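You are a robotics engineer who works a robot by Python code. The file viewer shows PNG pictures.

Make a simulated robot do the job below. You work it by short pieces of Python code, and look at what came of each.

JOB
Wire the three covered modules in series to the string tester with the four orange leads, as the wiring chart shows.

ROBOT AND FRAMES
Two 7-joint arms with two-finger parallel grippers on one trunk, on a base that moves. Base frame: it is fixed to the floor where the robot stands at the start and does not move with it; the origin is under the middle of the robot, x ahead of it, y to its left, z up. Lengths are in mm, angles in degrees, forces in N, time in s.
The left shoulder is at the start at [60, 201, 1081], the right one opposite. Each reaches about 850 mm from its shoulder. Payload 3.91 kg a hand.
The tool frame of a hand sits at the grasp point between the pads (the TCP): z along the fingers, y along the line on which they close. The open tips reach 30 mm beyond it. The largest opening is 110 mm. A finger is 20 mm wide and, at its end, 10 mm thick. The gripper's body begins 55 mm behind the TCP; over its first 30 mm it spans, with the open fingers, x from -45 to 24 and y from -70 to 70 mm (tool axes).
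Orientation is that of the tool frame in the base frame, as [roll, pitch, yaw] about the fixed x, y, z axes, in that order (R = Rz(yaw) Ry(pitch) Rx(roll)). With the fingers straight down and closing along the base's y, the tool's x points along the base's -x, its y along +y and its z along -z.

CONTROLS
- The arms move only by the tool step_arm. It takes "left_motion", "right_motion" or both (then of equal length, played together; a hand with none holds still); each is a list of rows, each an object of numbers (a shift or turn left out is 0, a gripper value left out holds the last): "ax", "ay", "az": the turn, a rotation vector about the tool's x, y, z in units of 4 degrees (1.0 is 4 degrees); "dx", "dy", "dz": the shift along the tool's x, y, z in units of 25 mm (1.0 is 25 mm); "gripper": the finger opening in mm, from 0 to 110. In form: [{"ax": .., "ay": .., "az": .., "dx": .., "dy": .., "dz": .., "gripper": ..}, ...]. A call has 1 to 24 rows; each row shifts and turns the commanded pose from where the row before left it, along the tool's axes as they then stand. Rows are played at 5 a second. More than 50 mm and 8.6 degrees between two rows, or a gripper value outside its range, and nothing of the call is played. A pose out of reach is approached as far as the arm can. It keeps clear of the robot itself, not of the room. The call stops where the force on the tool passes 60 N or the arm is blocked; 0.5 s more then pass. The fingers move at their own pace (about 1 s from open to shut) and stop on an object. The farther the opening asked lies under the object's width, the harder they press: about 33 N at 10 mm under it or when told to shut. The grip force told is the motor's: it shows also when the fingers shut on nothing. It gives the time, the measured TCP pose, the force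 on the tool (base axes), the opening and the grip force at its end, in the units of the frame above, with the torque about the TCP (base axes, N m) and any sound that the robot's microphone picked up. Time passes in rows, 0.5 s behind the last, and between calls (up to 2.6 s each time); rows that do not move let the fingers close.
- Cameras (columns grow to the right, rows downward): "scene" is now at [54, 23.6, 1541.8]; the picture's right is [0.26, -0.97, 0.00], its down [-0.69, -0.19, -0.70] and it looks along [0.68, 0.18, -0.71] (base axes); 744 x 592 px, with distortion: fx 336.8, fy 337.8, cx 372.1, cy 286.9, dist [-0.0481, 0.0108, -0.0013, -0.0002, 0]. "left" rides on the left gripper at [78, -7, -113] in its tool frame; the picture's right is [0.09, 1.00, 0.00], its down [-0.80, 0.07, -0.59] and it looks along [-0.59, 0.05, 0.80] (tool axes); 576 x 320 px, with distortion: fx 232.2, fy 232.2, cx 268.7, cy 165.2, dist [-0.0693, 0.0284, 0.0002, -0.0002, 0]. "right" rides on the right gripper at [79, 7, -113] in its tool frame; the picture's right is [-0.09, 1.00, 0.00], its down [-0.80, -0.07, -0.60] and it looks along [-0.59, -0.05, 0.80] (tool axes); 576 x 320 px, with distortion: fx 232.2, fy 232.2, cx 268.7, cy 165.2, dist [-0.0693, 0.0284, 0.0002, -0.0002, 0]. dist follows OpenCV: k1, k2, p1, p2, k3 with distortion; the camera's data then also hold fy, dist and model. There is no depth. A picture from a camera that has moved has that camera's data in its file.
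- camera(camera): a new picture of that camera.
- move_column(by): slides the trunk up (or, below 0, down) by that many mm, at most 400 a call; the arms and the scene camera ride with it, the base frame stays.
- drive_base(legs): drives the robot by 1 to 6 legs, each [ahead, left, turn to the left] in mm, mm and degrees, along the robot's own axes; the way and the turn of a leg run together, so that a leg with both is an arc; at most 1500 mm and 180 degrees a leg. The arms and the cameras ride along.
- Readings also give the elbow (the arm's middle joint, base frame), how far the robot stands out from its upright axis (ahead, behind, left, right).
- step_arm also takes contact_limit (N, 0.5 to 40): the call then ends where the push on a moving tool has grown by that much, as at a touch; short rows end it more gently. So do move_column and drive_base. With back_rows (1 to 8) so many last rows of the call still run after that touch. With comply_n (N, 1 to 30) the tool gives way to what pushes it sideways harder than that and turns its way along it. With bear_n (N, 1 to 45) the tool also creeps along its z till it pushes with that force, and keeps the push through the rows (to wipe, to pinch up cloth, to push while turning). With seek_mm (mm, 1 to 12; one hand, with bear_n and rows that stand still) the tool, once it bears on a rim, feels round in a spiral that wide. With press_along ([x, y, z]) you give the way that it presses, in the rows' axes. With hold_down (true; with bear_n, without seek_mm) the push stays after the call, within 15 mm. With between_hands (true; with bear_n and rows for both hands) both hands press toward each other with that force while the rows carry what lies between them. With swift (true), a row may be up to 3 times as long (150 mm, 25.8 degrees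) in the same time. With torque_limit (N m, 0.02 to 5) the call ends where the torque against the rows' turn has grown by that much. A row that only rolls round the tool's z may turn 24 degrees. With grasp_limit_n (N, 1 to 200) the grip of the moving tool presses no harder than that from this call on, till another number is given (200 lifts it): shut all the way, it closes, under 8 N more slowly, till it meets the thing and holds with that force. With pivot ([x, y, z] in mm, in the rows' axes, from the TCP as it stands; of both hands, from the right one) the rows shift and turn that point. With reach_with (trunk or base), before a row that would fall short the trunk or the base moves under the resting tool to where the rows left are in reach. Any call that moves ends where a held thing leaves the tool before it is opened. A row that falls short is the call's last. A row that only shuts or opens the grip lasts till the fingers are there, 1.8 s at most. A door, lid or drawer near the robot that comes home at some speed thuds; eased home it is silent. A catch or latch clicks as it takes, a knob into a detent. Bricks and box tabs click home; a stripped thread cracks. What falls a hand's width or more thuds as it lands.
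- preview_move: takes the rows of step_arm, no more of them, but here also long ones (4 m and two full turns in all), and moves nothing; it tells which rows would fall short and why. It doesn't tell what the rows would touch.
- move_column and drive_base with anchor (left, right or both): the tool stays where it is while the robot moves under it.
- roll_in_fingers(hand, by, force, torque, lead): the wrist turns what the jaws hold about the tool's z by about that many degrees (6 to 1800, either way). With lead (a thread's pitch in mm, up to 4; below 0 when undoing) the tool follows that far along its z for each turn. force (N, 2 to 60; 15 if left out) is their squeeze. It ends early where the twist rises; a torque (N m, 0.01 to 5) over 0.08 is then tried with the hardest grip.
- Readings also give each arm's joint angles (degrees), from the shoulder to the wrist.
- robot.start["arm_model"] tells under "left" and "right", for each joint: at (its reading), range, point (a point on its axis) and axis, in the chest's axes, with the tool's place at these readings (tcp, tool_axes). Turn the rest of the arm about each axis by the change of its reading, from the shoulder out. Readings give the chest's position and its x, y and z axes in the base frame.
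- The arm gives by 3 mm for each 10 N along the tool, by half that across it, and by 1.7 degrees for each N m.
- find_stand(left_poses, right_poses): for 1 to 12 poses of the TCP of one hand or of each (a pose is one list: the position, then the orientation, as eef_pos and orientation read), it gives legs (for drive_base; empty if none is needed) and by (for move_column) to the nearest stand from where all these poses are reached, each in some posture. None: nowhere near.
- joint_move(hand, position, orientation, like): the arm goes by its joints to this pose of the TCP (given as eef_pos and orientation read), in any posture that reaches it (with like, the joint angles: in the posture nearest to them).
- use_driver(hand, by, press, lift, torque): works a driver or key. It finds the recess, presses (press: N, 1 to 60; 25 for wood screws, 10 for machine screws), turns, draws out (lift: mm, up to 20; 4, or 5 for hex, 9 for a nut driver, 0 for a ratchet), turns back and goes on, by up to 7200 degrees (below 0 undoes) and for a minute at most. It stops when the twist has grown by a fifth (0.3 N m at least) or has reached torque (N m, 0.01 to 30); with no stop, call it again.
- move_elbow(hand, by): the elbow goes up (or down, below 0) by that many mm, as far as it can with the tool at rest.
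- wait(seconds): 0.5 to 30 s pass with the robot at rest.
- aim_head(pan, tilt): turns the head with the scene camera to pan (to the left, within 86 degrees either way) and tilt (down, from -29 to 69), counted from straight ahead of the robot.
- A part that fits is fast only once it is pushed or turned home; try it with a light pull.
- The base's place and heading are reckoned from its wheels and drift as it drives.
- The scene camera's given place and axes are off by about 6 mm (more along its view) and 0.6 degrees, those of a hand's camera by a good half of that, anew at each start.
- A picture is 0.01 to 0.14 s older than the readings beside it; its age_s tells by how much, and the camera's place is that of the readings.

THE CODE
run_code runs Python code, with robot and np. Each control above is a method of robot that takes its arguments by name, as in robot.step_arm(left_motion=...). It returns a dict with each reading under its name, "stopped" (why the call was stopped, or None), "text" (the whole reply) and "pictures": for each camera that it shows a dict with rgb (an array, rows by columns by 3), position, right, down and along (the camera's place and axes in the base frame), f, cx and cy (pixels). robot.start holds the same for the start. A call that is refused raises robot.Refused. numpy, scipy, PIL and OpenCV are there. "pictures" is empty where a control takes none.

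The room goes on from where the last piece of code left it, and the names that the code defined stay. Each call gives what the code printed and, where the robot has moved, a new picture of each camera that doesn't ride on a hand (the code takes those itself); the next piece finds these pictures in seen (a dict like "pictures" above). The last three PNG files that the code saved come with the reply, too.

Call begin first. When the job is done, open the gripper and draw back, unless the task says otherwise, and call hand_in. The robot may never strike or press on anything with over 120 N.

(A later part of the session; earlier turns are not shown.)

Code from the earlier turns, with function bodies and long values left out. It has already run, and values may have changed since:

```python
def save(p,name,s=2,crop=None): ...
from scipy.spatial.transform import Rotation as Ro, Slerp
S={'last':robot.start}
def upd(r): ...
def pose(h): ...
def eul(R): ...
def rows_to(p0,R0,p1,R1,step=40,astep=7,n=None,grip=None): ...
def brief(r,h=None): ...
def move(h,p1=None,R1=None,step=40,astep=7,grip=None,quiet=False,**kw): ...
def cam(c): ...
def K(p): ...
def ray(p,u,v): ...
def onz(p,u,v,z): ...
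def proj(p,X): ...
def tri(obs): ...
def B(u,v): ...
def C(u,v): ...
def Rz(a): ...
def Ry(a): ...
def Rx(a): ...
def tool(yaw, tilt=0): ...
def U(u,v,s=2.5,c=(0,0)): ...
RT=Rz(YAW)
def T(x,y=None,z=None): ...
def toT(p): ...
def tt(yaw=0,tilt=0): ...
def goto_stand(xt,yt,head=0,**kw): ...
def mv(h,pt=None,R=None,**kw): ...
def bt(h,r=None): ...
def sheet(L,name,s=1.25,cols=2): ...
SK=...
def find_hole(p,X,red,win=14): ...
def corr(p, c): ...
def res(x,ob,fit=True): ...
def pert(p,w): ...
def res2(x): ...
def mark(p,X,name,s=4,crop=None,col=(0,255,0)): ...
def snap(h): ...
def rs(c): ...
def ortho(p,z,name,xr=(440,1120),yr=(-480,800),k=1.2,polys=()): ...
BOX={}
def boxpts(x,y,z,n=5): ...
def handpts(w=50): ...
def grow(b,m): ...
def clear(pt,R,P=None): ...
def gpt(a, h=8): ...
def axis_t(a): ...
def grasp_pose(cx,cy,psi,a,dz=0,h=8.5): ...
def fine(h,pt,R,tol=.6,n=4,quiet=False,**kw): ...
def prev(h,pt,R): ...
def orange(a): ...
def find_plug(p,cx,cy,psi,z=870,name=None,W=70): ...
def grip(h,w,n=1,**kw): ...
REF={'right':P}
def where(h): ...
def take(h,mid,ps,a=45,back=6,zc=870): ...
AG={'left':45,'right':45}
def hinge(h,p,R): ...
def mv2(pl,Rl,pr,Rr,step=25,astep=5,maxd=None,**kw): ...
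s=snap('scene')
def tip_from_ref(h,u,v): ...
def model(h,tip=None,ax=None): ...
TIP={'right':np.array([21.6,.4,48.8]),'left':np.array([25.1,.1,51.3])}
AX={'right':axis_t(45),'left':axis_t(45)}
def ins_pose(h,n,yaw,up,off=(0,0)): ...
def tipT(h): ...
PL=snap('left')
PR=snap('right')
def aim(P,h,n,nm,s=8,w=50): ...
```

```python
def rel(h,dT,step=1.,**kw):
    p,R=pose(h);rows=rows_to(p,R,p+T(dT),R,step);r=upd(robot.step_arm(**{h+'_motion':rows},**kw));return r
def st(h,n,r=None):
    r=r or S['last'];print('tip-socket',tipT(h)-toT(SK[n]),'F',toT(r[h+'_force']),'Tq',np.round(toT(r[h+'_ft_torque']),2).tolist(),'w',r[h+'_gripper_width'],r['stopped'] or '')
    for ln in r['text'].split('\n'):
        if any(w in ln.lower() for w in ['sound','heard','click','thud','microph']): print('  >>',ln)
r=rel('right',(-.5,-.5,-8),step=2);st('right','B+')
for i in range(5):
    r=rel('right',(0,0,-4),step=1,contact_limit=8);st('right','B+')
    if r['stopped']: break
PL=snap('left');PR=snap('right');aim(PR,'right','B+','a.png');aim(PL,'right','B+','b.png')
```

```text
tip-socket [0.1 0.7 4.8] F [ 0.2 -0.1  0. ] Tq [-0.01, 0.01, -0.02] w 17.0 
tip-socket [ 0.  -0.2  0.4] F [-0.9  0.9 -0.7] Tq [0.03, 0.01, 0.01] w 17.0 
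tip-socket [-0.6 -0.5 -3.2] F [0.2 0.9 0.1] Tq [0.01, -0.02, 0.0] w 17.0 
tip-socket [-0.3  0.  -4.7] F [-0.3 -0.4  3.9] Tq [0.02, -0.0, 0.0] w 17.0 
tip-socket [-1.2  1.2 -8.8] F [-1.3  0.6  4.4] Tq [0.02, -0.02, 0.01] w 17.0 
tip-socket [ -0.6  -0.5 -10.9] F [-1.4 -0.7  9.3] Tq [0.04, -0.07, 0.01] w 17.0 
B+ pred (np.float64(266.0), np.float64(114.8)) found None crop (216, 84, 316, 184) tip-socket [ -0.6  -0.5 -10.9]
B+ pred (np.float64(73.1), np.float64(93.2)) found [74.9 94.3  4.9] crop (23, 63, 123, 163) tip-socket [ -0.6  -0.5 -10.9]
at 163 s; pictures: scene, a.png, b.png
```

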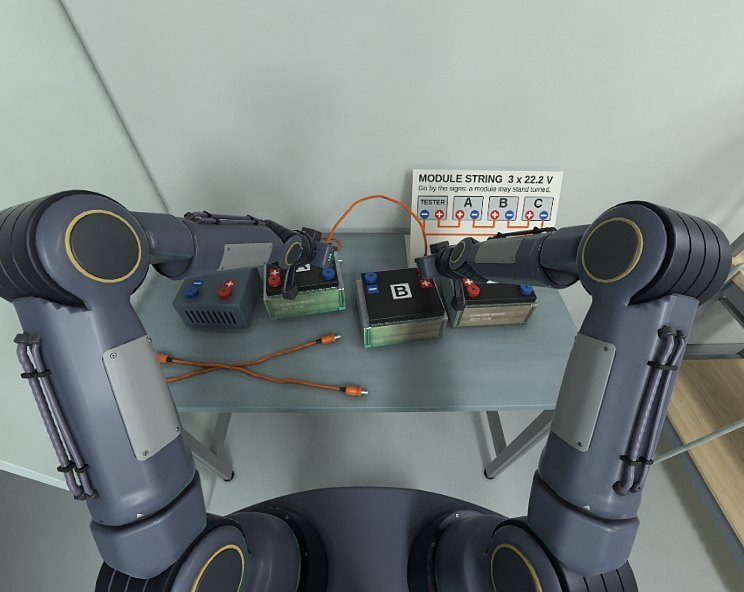

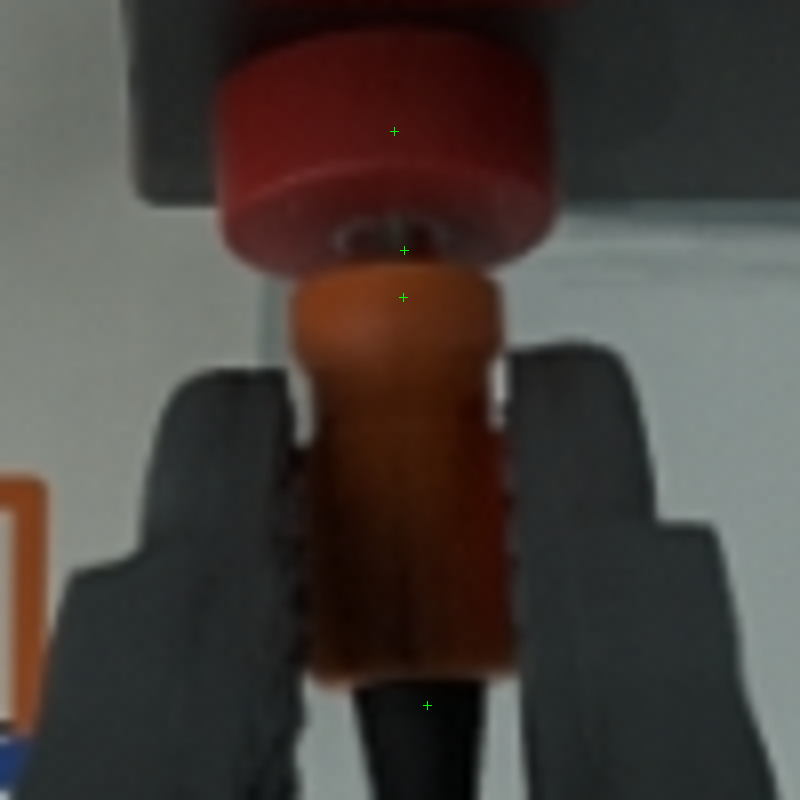

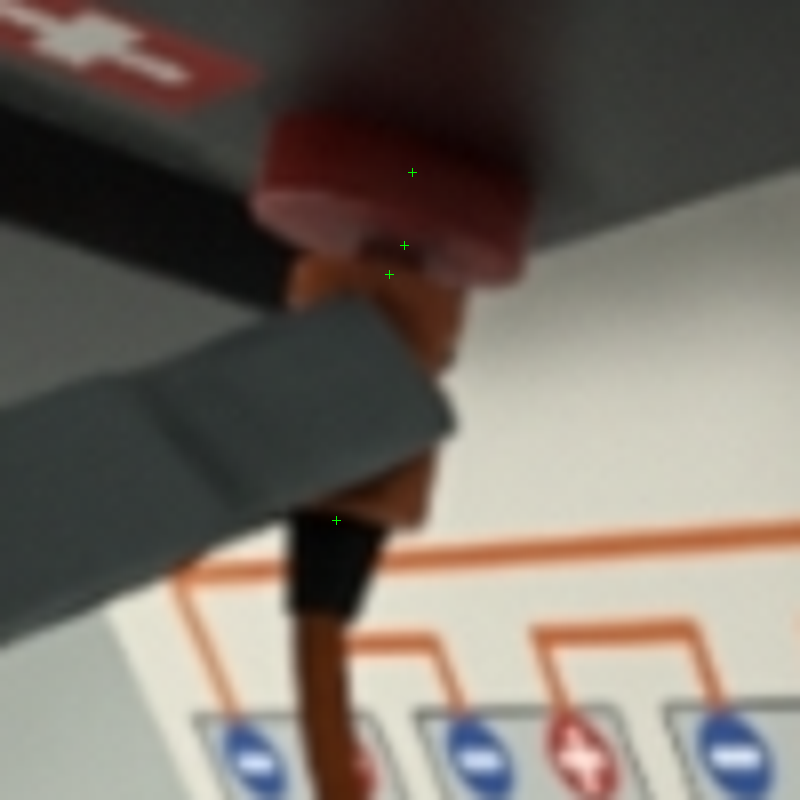

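```python
for i in range(6):
    r=rel('right',(0,0,-2),step=1,contact_limit=12);st('right','B+')
    if toT(r['right_force'])[2]>24 or r['stopped']: break
print(r['text'])
PL=snap('left');PR=snap('right');aim(PR,'right','B+','a.png');aim(PL,'right','B+','b.png')
```

```text
tip-socket [ -0.6  -0.5 -11.3] F [-3.1 -0.9 11.9] Tq [0.03, -0.06, -0.02] w 17.0 
tip-socket [ -0.5  -0.6 -10.8] F [-5.  -0.8 13.4] Tq [0.09, -0.02, -0.01] w 17.0 
tip-socket [ -0.4  -0.7 -11.1] F [-4.6 -0.2 16.3] Tq [0.06, -0.08, 0.0] w 17.0 
tip-socket [ -0.5  -0.3 -16.2] F [-3.2 -0.5 14.1] Tq [0.04, -0.05, 0.01] w 17.0 
  >> heard: snap
tip-socket [ -0.6  -0.4 -16.7] F [-5.  -1.3 15.7] Tq [0.1, -0.04, 0.02] w 17.0 
tip-socket [ -0.2   0.9 -16.1] F [-4.6 -0.9 21.2] Tq [0.14, -0.08, 0.07] w 17.0 
t: 167.0
left_eef_pos: [715.9, 335.6, 1064.8]
left_orientation: [179.8, 44.9, 169.0]
left_force: [0.2, -0.1, -0.4]
left_ft_torque: [0.01, -0.04, 0.03]
left_gripper_width: 17.4
left_gripper_force: 32.4
left_joint angles: [-10.7, 37.7, -3.9, 94.5, -31.9, 7.9, 10.7]
left_elbow: [332.3, 413.6, 1399.7]
right_eef_pos: [766.9, 88.8, 1020.8]
right_orientation: [-179.8, 46.0, -150.6]
right_force: [-4.4, -1.6, 21.2]
right_ft_torque: [0.15, -0.06, 0.07]
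right_gripper_width: 17.0
right_gripper_force: 32.9
right_joint angles: [-6.2, 42.7, -4.7, 94.3, 14.2, 0.6, -38.2]
right_elbow: [438.4, -92.7, 1377.4]
right joints allow a turn about the tool's z of: [360.0, -310.0]
trunk travel left (down, up): [-579.0, 11.0]
robot x, y, heading: [112.1, 119.2, 9.2]
stands out: [674.0, 287.0, 321.0, 326.0]
chest position: [113.4, 119.8, 1135.1]
chest axes: [[0.9869, 0.1616, -0.0004], [-0.1616, 0.9869, -0.0002], [0.0004, 0.0002, 1.0]]
head pan, tilt: [-0.1, 48.1]
B+ pred (np.float64(265.8), np.float64(121.9)) found None crop (215, 91, 315, 191) tip-socket [ -0.2   0.9 -16.1]
B+ pred (np.float64(72.9), np.float64(94.2)) found None crop (22, 64, 122, 164) tip-socket [ -0.2   0.9 -16.1]
at 167 s; pictures: scene, a.png, b.png
```

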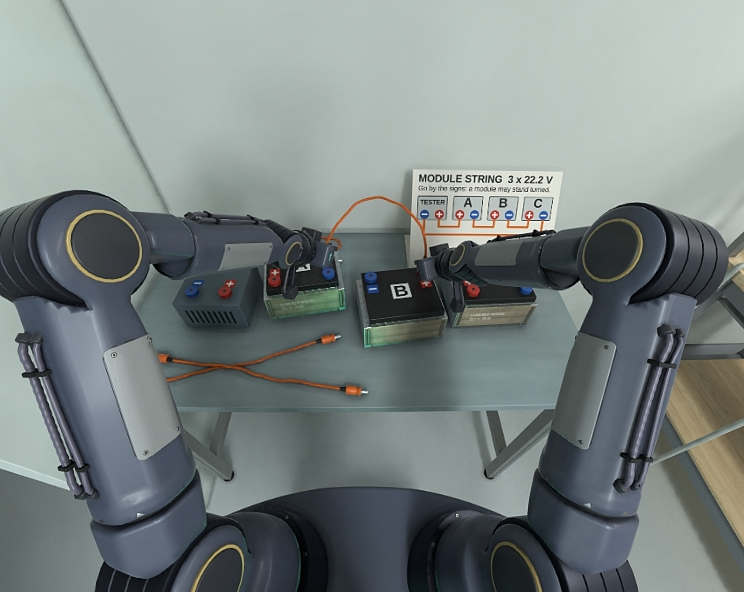

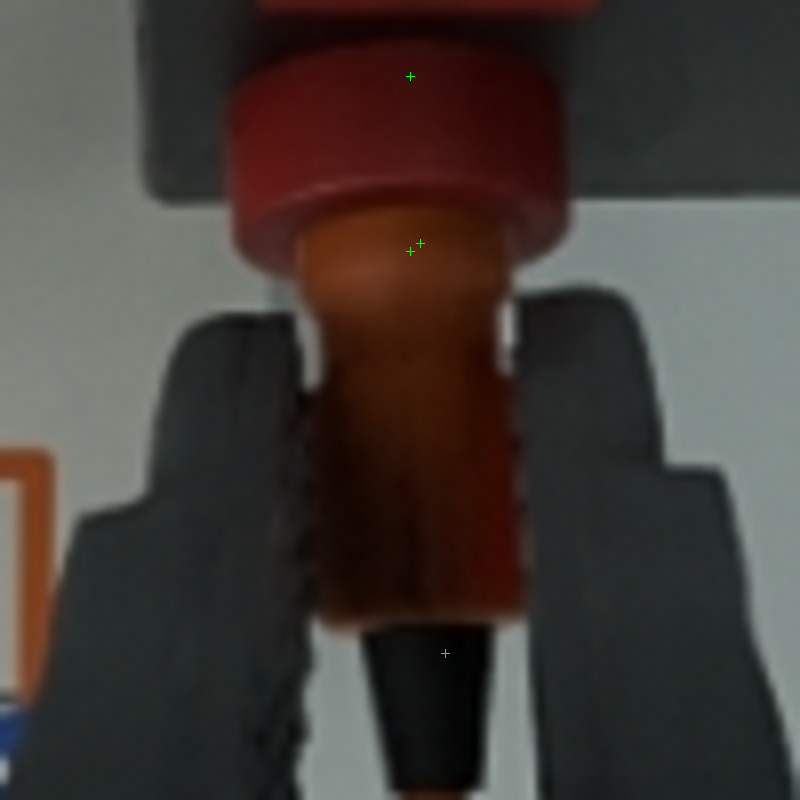

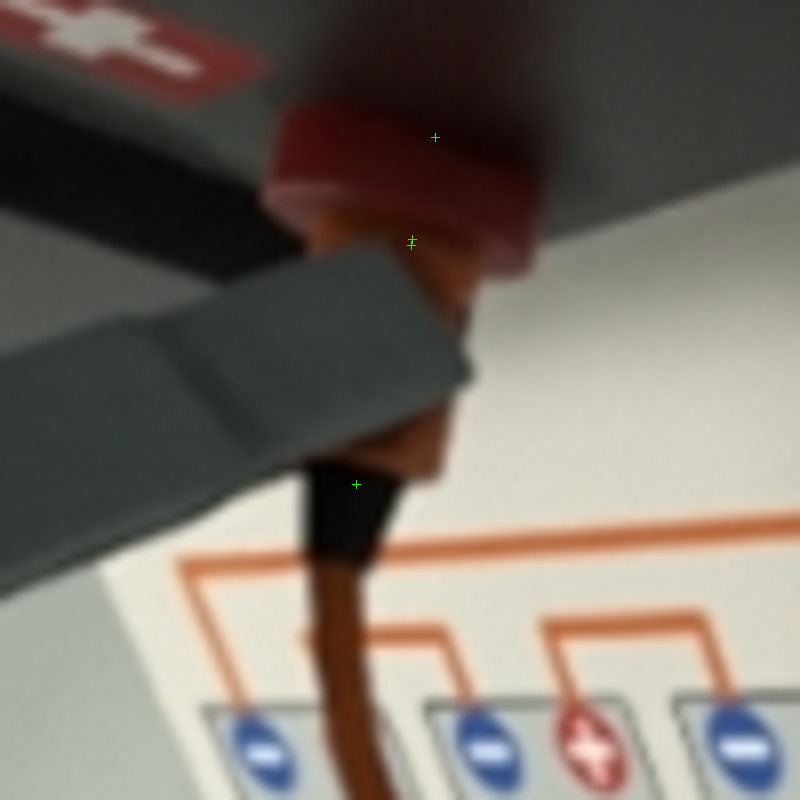

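```python
def tug(h,n,F=4):
    for i in range(14):
        fz=toT(S['last'][h+'_force'])[2]
        if fz<-F: break
        r=rel(h,(0,0,3 if fz>8 else 1.2),step=1.5);
    r=upd(robot.wait(seconds=.5));print('pull:',end=' ');st(h,n)
    r=rel(h,(0,0,-2.2),step=1.5);r=upd(robot.wait(seconds=.5));print('rest:',end=' ');st(h,n)
tug('right','B+')
fine('left',*ins_pose('left','A-',-20,5))
PL=snap('left');PR=snap('right');aim(PL,'left','A-','a.png');aim(PR,'left','A-','b.png')
```

```text
pull: tip-socket [ -0.6   0.  -16.2] F [-0.8 -0.5 -7.5] Tq [-0.02, 0.1, -0.01] w 17.0 
rest: tip-socket [ -0.6  -0.  -16.2] F [-1.9  0.4 -2.4] Tq [0.01, 0.1, 0.01] w 17.0 
left pT [ 762.7  213.7 1046. ] oT [179.7  44.9 159.5] FT [-0.1 -0.3 -1. ] Tq [0.0, -0.03, 0.01] w 17.4 gf 33.7 J [-12, 40, -6, 95, -32, 5, 11] elT [404, 350, 1392]
A- pred (np.float64(271.4), np.float64(81.3)) found [273.4  80.3  92.9] crop (221, 51, 321, 151) tip-socket [ 0.3 -0.3  4.8]
A- pred (np.float64(500.0), np.float64(130.3)) found None crop (449, 100, 549, 200) tip-socket [ 0.3 -0.3  4.8]
at 176 s; pictures: scene, a.png, b.png
```

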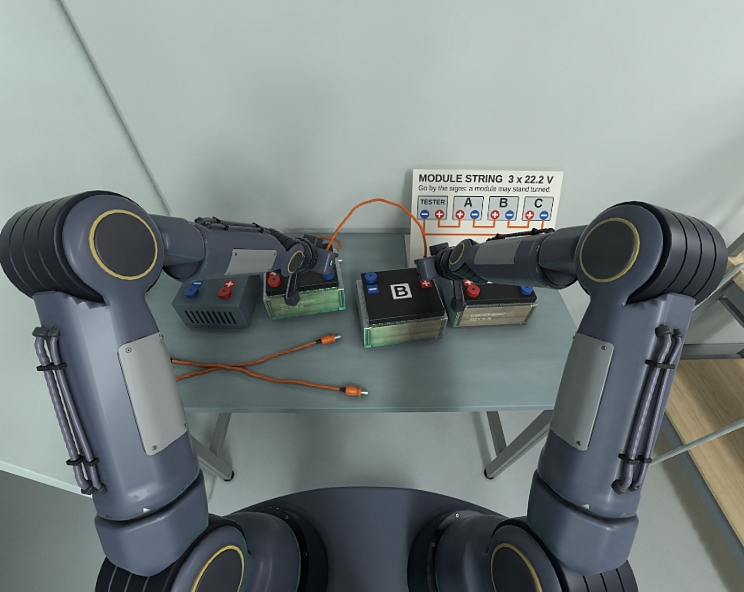

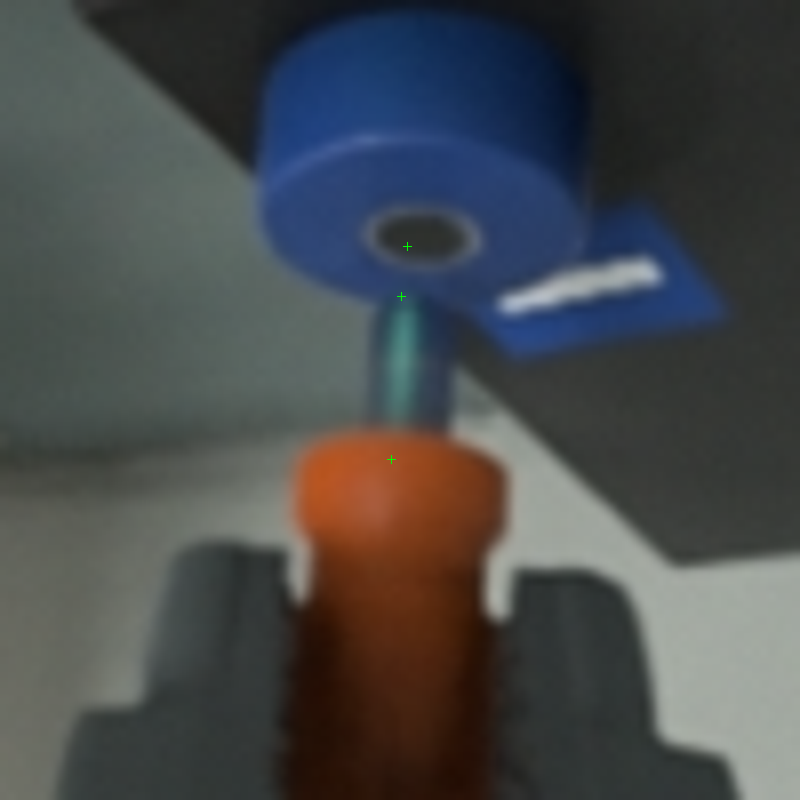

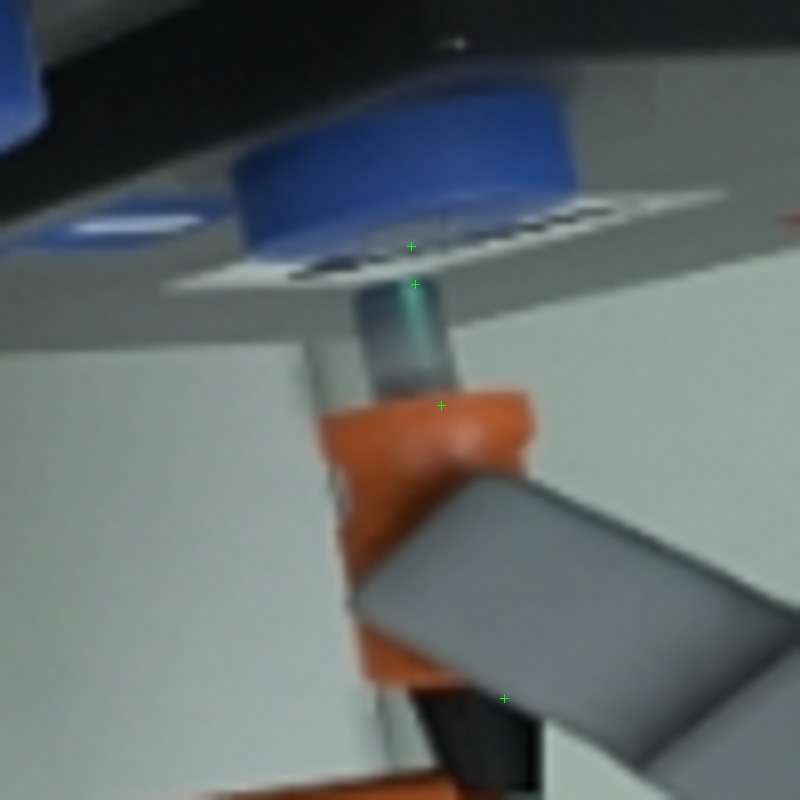

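```python
def push(h,n,first=(0,0)):
    snapd=False
    r=rel(h,(first[0],first[1],-1),step=1);st(h,n)
    for i in range(16):
        dep=(tipT(h)-toT(SK[n]))[2];fz=toT(S['last'][h+'_force'])[2]
        if dep>-3 and fz>5: print('on the rim');return False
        if fz>27: print('force high');return False
        r=rel(h,(0,0,-3 if fz<8 else -2),step=1,contact_limit=8 if dep>-3 else 12);st(h,n)
        if 'snap' in r['text']: snapd=True;break
    if snapd:
        if toT(S['last'][h+'_force'])[2]<16: r=rel(h,(0,0,-1.5),step=1,contact_limit=12);st(h,n)
    return snapd
ok=push('left','A-',(-1.2,.3));print(ok)
PL=snap('left');PR=snap('right');aim(PL,'left','A-','a.png');aim(PR,'left','A-','b.png')
if ok: tug('left','A-',3)
```

```text
tip-socket [-0.8 -0.3  5.1] F [-0.5 -0.  -0.3] Tq [0.01, 0.01, 0.02] w 17.4 
tip-socket [-1.  -0.6  0.8] F [-0.8 -1.2 -0.4] Tq [-0.03, 0.02, 0.0] w 17.4 
tip-socket [-1.1 -0.6 -2.7] F [-0.4 -0.  -1.3] Tq [0.03, 0.0, 0.0] w 17.4 
tip-socket [-0.6 -0.7 -3.9] F [-1.   0.8  1.5] Tq [0.03, 0.04, 0.0] w 17.4 
tip-socket [-0.9 -0.9 -6.8] F [-1.1 -0.6  3.6] Tq [0.02, -0.0, 0.0] w 17.4 
tip-socket [-1.1 -0.5 -6.9] F [-1.9  0.9  7.4] Tq [-0.04, -0.03, 0.01] w 17.4 
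tip-socket [ -1.1  -0.  -11.4] F [-1.8  0.2  5.9] Tq [-0.03, -0.08, -0.03] w 17.4 
tip-socket [ -1.   -0.2 -11.8] F [-2.5  0.5 10.6] Tq [-0.07, -0.04, 0.01] w 17.4 
tip-socket [ -1.7  -0.7 -12.5] F [-2.5  3.2 12.1] Tq [0.07, -0.09, 0.07] w 17.4 
tip-socket [ -1.4  -0.7 -12.7] F [-4.3  1.3 13.4] Tq [0.01, -0.09, 0.02] w 17.4 
tip-socket [ -1.5  -1.1 -13.3] F [-3.5  4.  18.5] Tq [0.05, -0.18, 0.03] w 17.4 
tip-socket [ -0.9  -0.5 -17.2] F [-4.1  2.1 13.9] Tq [-0.05, -0.11, 0.04] w 17.4 
  >> heard: snap
tip-socket [ -0.9  -0.5 -17.4] F [-5.   2.5 16.5] Tq [0.03, -0.08, 0.03] w 17.4 
True
A- pred (np.float64(271.3), np.float64(112.3)) found None crop (221, 82, 321, 182) tip-socket [ -0.9  -0.5 -17.4]
A- pred (np.float64(500.0), np.float64(130.5)) found None crop (450, 100, 550, 200) tip-socket [ -0.9  -0.5 -17.4]
pull: tip-socket [ -1.4   0.2 -17.4] F [-0.6  2.3 -7.8] Tq [0.08, 0.04, 0.03] w 17.4 
rest: tip-socket [ -1.2   0.1 -17.4] F [-2.2  3.  -1.8] Tq [0.19, 0.14, 0.05] w 17.4
at 190 s; pictures: scene, a.png, b.png
```

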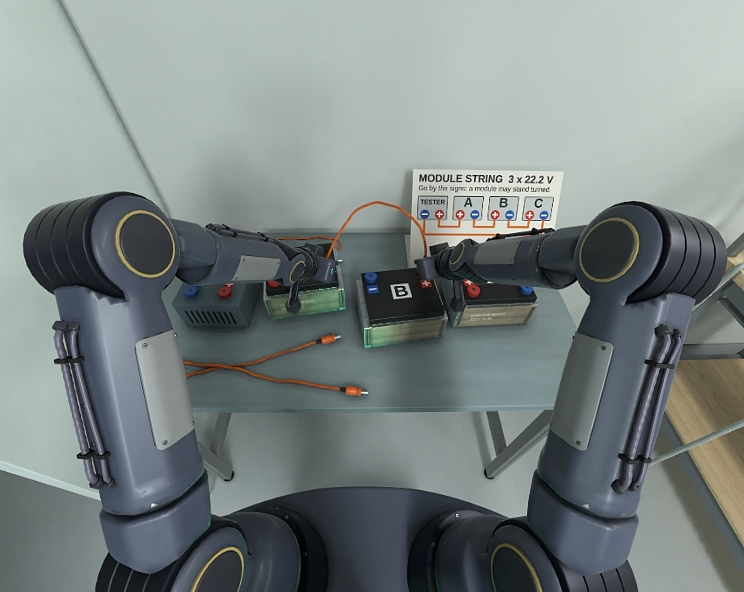

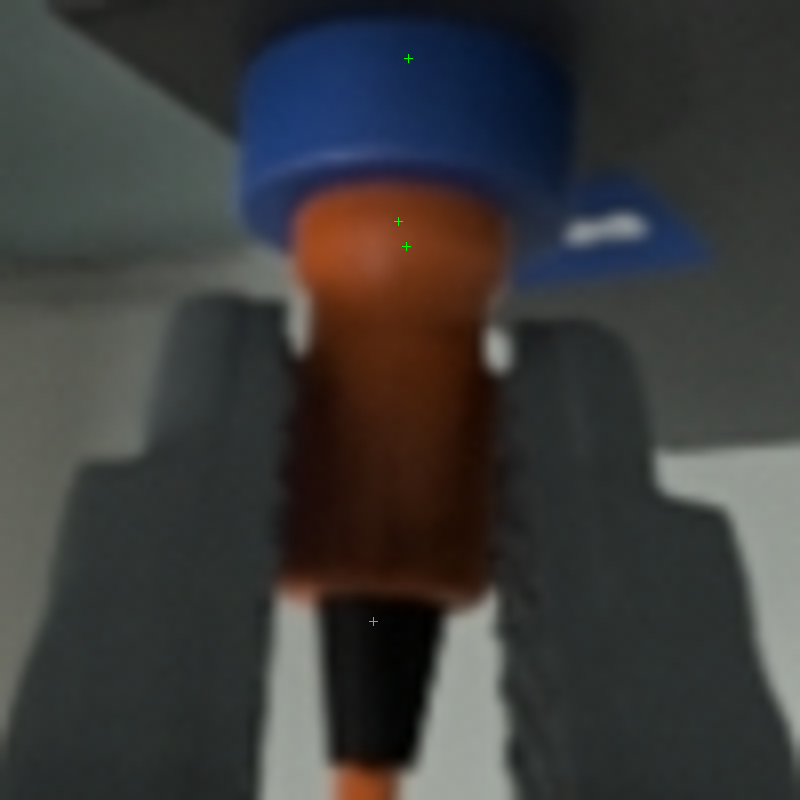

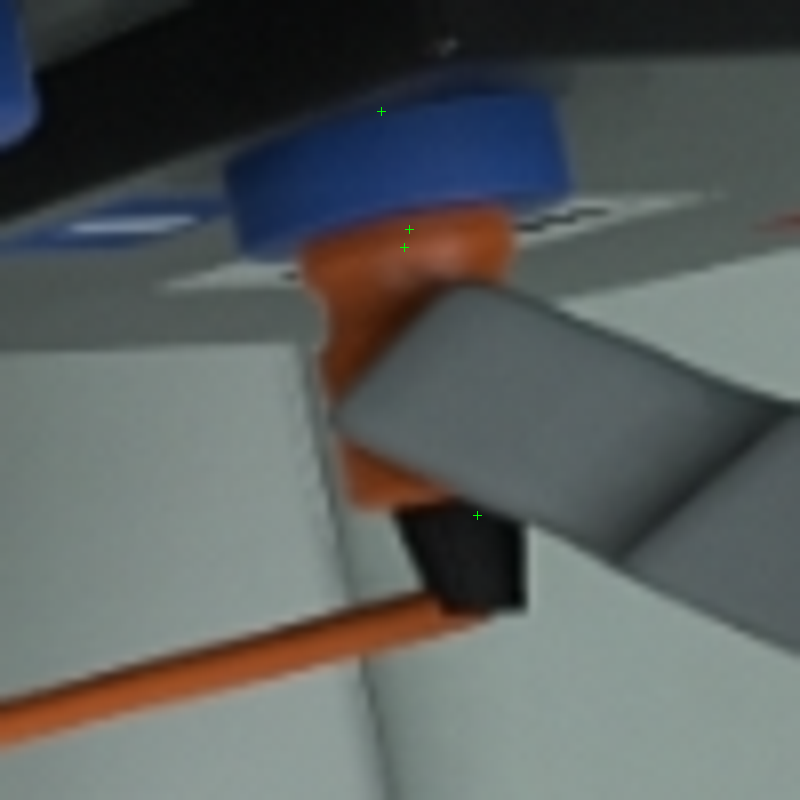

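```python
def let_go(h,w=42):
    grip(h,w);r=upd(robot.wait(seconds=.5))
    p,R=pose(h);d=-R[:,2].copy();d[2]=.45;d/=np.linalg.norm(d)
    r=move(h,p+d*70,R,step=10,quiet=True,contact_limit=8);bt(h);return r
let_go('right');let_go('left')
PL=snap('left');PR=snap('right');sheet([PL,PR],'a.png',1.5)
r=mv2((540,420,1180),tt(0,10),(540,-220,1180),tt(0,10),step=35,astep=6)
s=snap('scene');save(s,'c.png',4,(230,170,570,400));ortho(s,868,'b.png',polys=BOX.values());
```

```text
right pT [ 771.6  -38.  1021.3] oT [ 179.9   45.  -160.1] FT [-0.7 -0.1  0.1] Tq [-0.0, -0.02, 0.0] w 41.7 gf 0.1 J [-8, 42, -7, 94, 15, 2, -37] elT [417, -158, 1383]
right pT [ 716.3  -57.6 1055.5] oT [ 179.9   45.  -160.1] FT [ 0.5  0.3 -0.5] Tq [-0.01, 0.01, 0.01] w 41.7 gf 0.1 J [-8, 31, -7, 106, 14, 2, -38] elT [359, -177, 1416]
left pT [ 761.5  214.  1024.4] oT [179.9  44.9 159.7] FT [ 0.5  0.3 -0.9] Tq [0.02, 0.03, 0.01] w 42.5 gf 0.2 J [-12, 42, -9, 96, -32, 1, 12] elT [411, 338, 1385]
left pT [ 705.4  233.6 1060.7] oT [179.7  44.8 159.6] FT [-0.8  0.4  0.2] Tq [-0.0, -0.02, -0.01] w 42.5 gf 0.0 J [-14, 30, -10, 108, -32, 1, 11] elT [361, 360, 1426]
hinge dist [279.0, 351.0, 423.0, 495.0, 567.0, 640.0]
left pT [ 539.6  420.8 1177.7] oT [-179.5   10.3 -179.9] FT [0.6 0.  0.6] Tq [0.02, -0.01, -0.02] w 42.5 gf 0.1 J [1, 1, -5, 101, -20, 66, -1] elT [198, 416, 1453]
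right pT [ 540.8 -220.9 1181.7] oT [ 179.8    9.9 -179.9] FT [0.  0.9 0.3] Tq [-0.0, 0.03, 0.0] w 41.7 gf 0.0 J [-42, 2, -48, 100, -18, 66, -2] elT [197, -206, 1456]
at 202 s; pictures: scene, a.png, c.png, b.png
```

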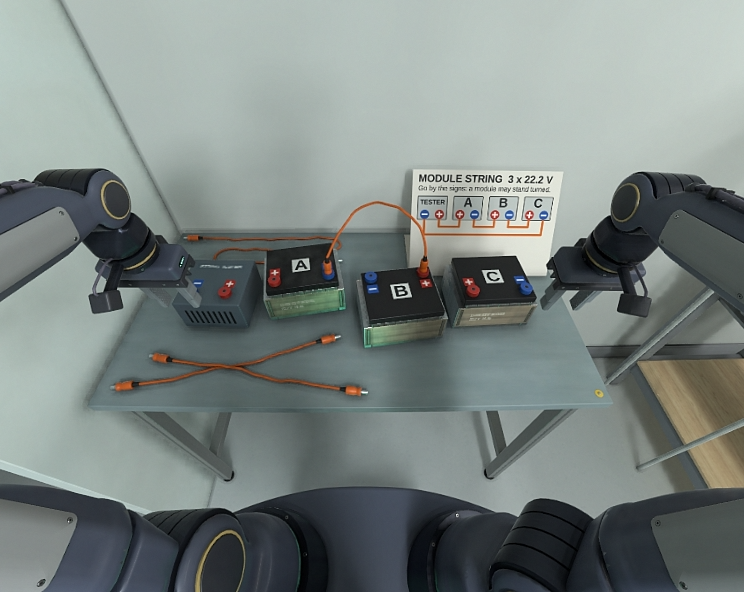

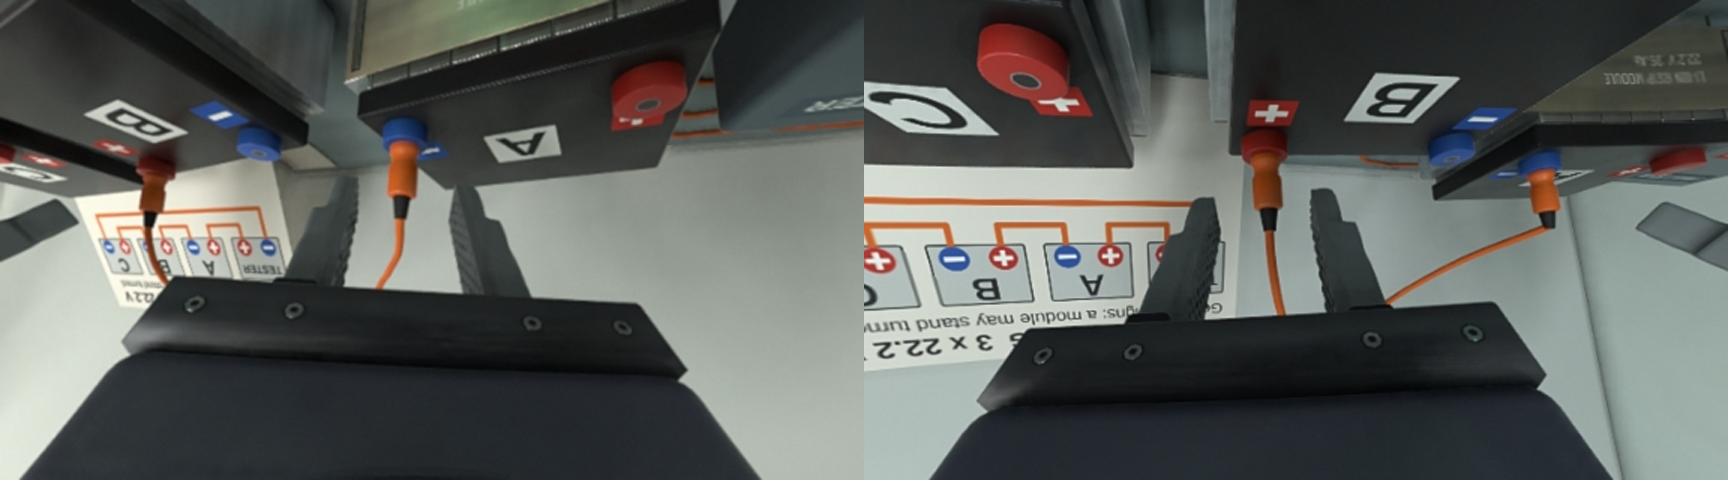

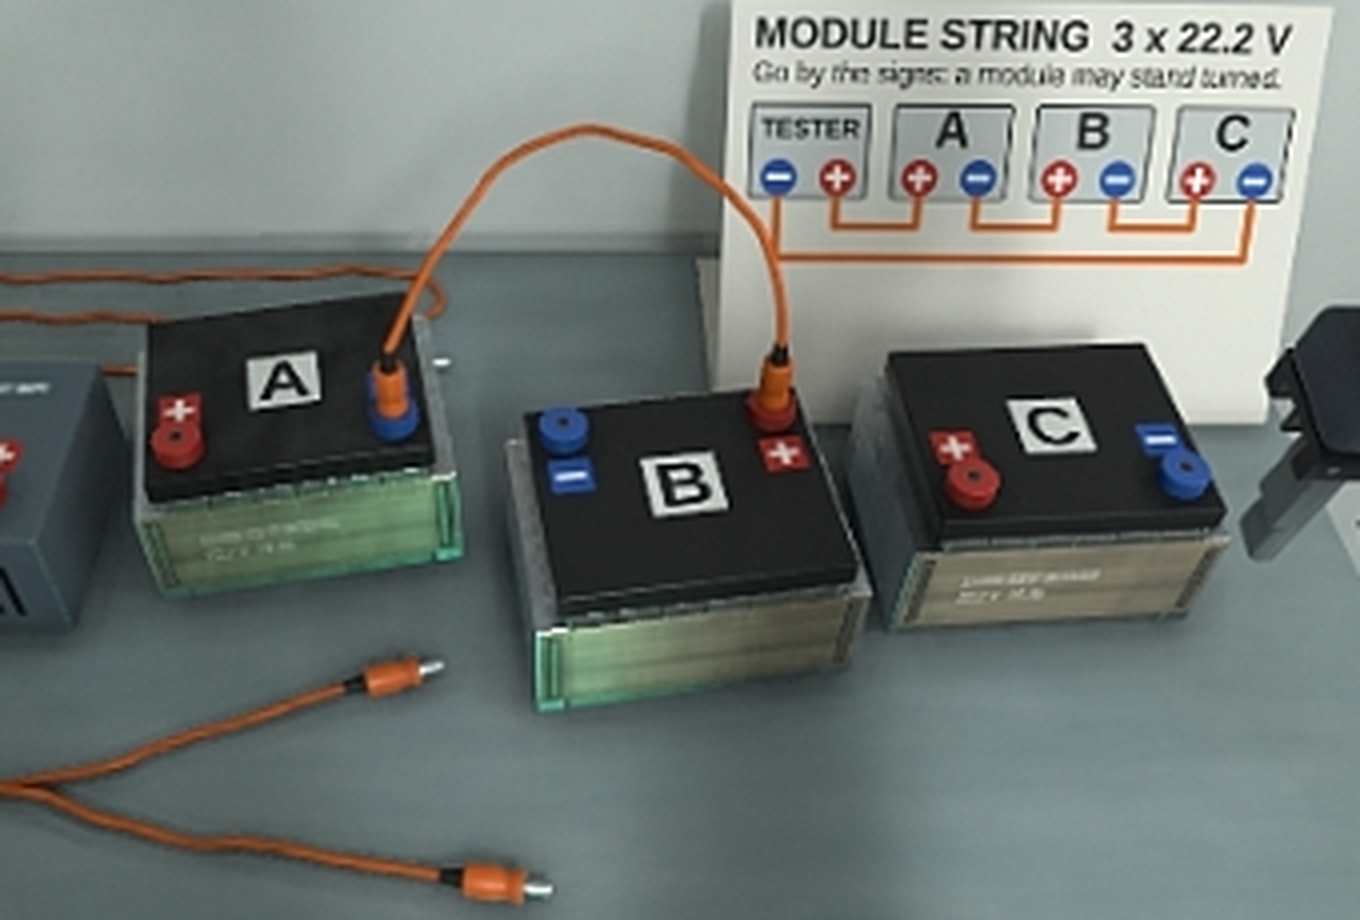

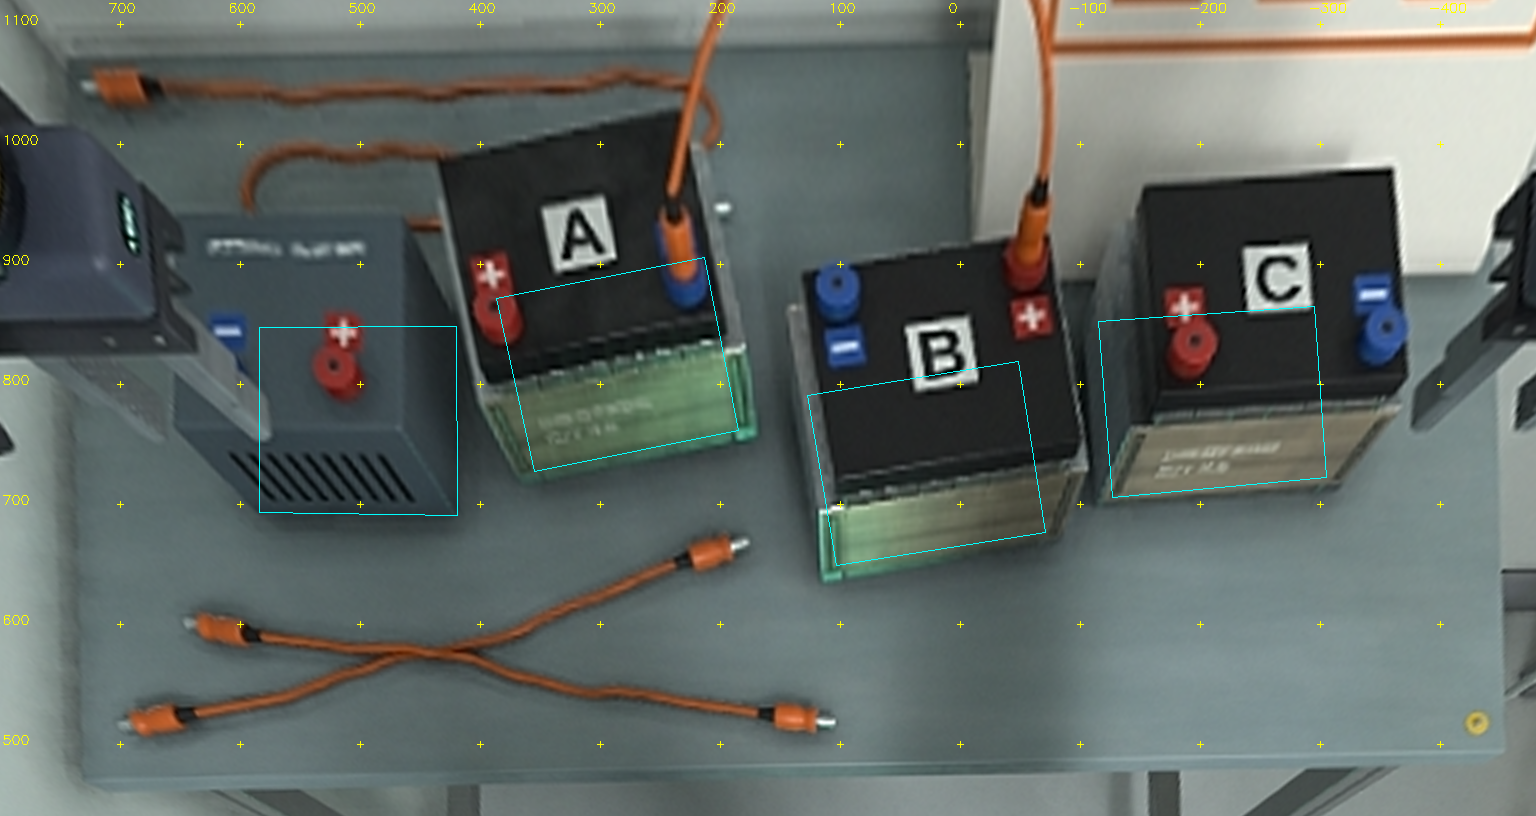

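```python
mid,d,ps=find_plug(s,520,137,-95)
r=mv('left',(470,560,1200),tt(-20,0))
AG['right']=30
g=mid-6*d;pt,R=grasp_pose(*g,ps,30,70)
r=mv('right',(540,-30,1120),tt(45,-10),grip=44)
prev('right',pt,R)
r=mv('right',pt,R,step=30,astep=6);fine('right',pt,R)
P=snap('right');mid,d,ps=find_plug(P,*mid,ps,name='b.png');mark(P,[T(*g,870)],'c.png',2.5);
```

```text
plug mid [521.3 137.9] psi -98.0 len 34.9 wid 20.9
left pT [ 469.1  559.3 1201.2] oT [-179.9   -0.1  160.1] FT [-0.9 -0.4  0.7] Tq [0.01, -0.0, 0.01] w 42.5 gf 0.2 J [13, 1, -16, 88, -18, 82, -47] elT [193, 416, 1452]
right pT [ 539.9  -30.2 1117.9] oT [-179.7   -9.7 -135.3] FT [0.7 0.5 0.6] Tq [-0.02, 0.01, 0.0] w 43.7 gf 0.1 J [-47, 27, -33, 98, -10, 73, -24] elT [296, -99, 1455]
every row is in reach
right pT [523.5 147.7 963.8] oT [179.6 -30.1 -97.9] FT [0.5 0.3 0.8] Tq [-0.01, 0.02, -0.01] w 43.7 gf 0.0 J [-56, 66, -18, 81, -15, 73, -30] elT [366, 90, 1347]
right pT [523.3 150.7 961.7] oT [-179.9  -30.2  -98. ] FT [-0.8  0.4  0.5] Tq [-0.01, -0.02, -0.02] w 43.7 gf 0.0 J [-56, 67, -18, 81, -15, 73, -29] elT [365, 92, 1348]
plug mid [519.7 136.2] psi -97.1 len 34.4 wid 18.5
at 212 s; pictures: scene, b.png, c.png
```

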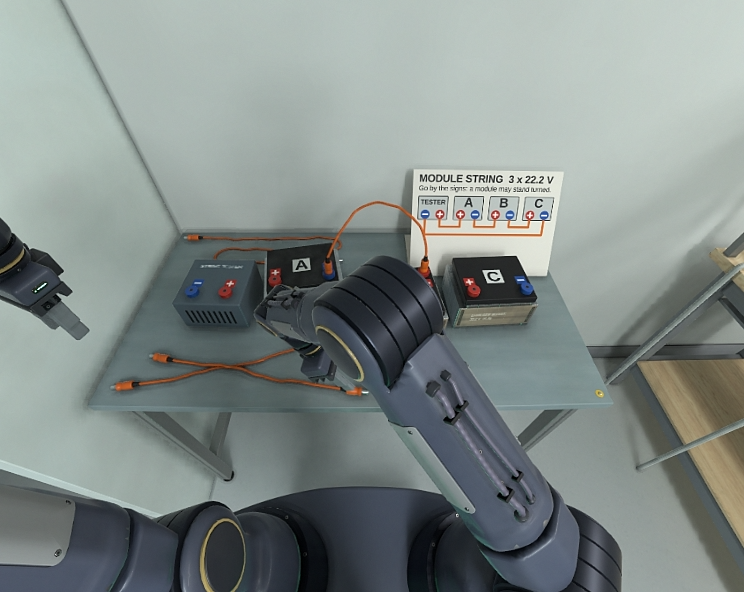

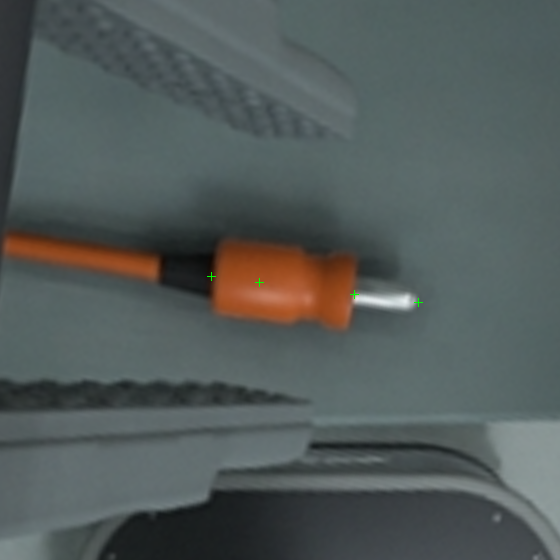

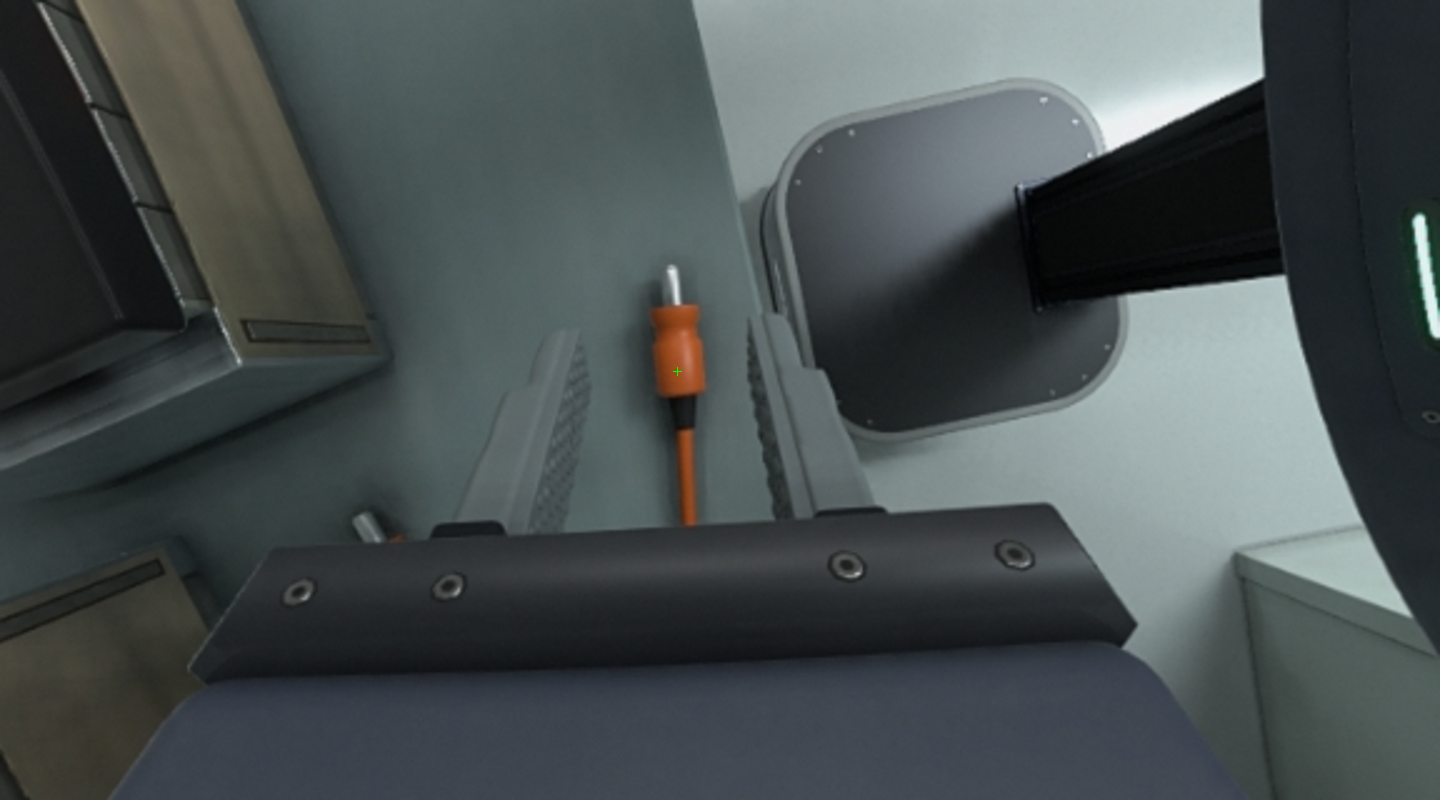

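```python
P=take('right',mid,ps,a=30,back=11)
if P is not None:
    r=mv('right',(530,175,960),step=15)
    r=mv('right',(540,190,1000),tt(60,10),step=20,astep=5)
    s=snap('scene');ortho(s,868,'c.png',polys=BOX.values());
```

```text
clear {'tab': 57}
right pT [521.2 155.1 906.1] oT [180.  -29.8 -97. ] FT [ 0.9 -0.  -0.7] Tq [0.01, -0.0, 0.01] w 43.7 gf 0.0 J [-55, 74, -19, 80, -14, 67, -29] elT [378, 115, 1313]
plug mid [521.5 137. ] psi -97.7 len 34.8 wid 18.2
right pT [524.4 153.9 891.4] oT [-179.9  -29.9  -97.5] FT [ 0.6  1.  -0.7] Tq [0.01, -0.03, -0.04] w 43.7 gf 0.1 J [-54, 76, -18, 80, -14, 66, -28] elT [380, 119, 1306]
STOPPED stopped in row 8 (right hand): the force on the tool changed by as much as was asked; the commanded pose now lies on the row's line, as far along as the tool got
corner z 859.6
right pT [523.4 154.3 892.3] oT [-179.9  -30.   -97.4] FT [ 0.9 -0.9  0.1] Tq [0.0, 0.02, -0.03] w 17.5 gf 33.0 J [-54, 76, -18, 79, -14, 66, -28] elT [382, 118, 1307]
right pT [523.4 154.3 892.3] oT [-179.9  -30.   -97.4] FT [-0.3 -0.6 -0.9] Tq [0.01, 0.02, 0.0] w 17.5 gf 33.0 J [-54, 76, -18, 79, -14, 66, -28] elT [382, 118, 1307]
right pT [530.2 175.8 958.8] oT [-179.9  -30.   -97.4] FT [-0.4 -0.  -0.1] Tq [-0.03, 0.0, -0.02] w 17.5 gf 33.0 J [-56, 70, -18, 75, -14, 76, -30] elT [369, 107, 1335]
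right pT [ 540.1  189.4 1001.9] oT [ 180.    10.3 -120. ] FT [ 0.3 -0.7 -1. ] Tq [-0.01, -0.01, 0.03] w 17.5 gf 32.8 J [-49, 48, -14, 98, -2, 38, -20] elT [354, 2, 1415]
at 232 s; pictures: scene, b.png, a.png, c.png
```

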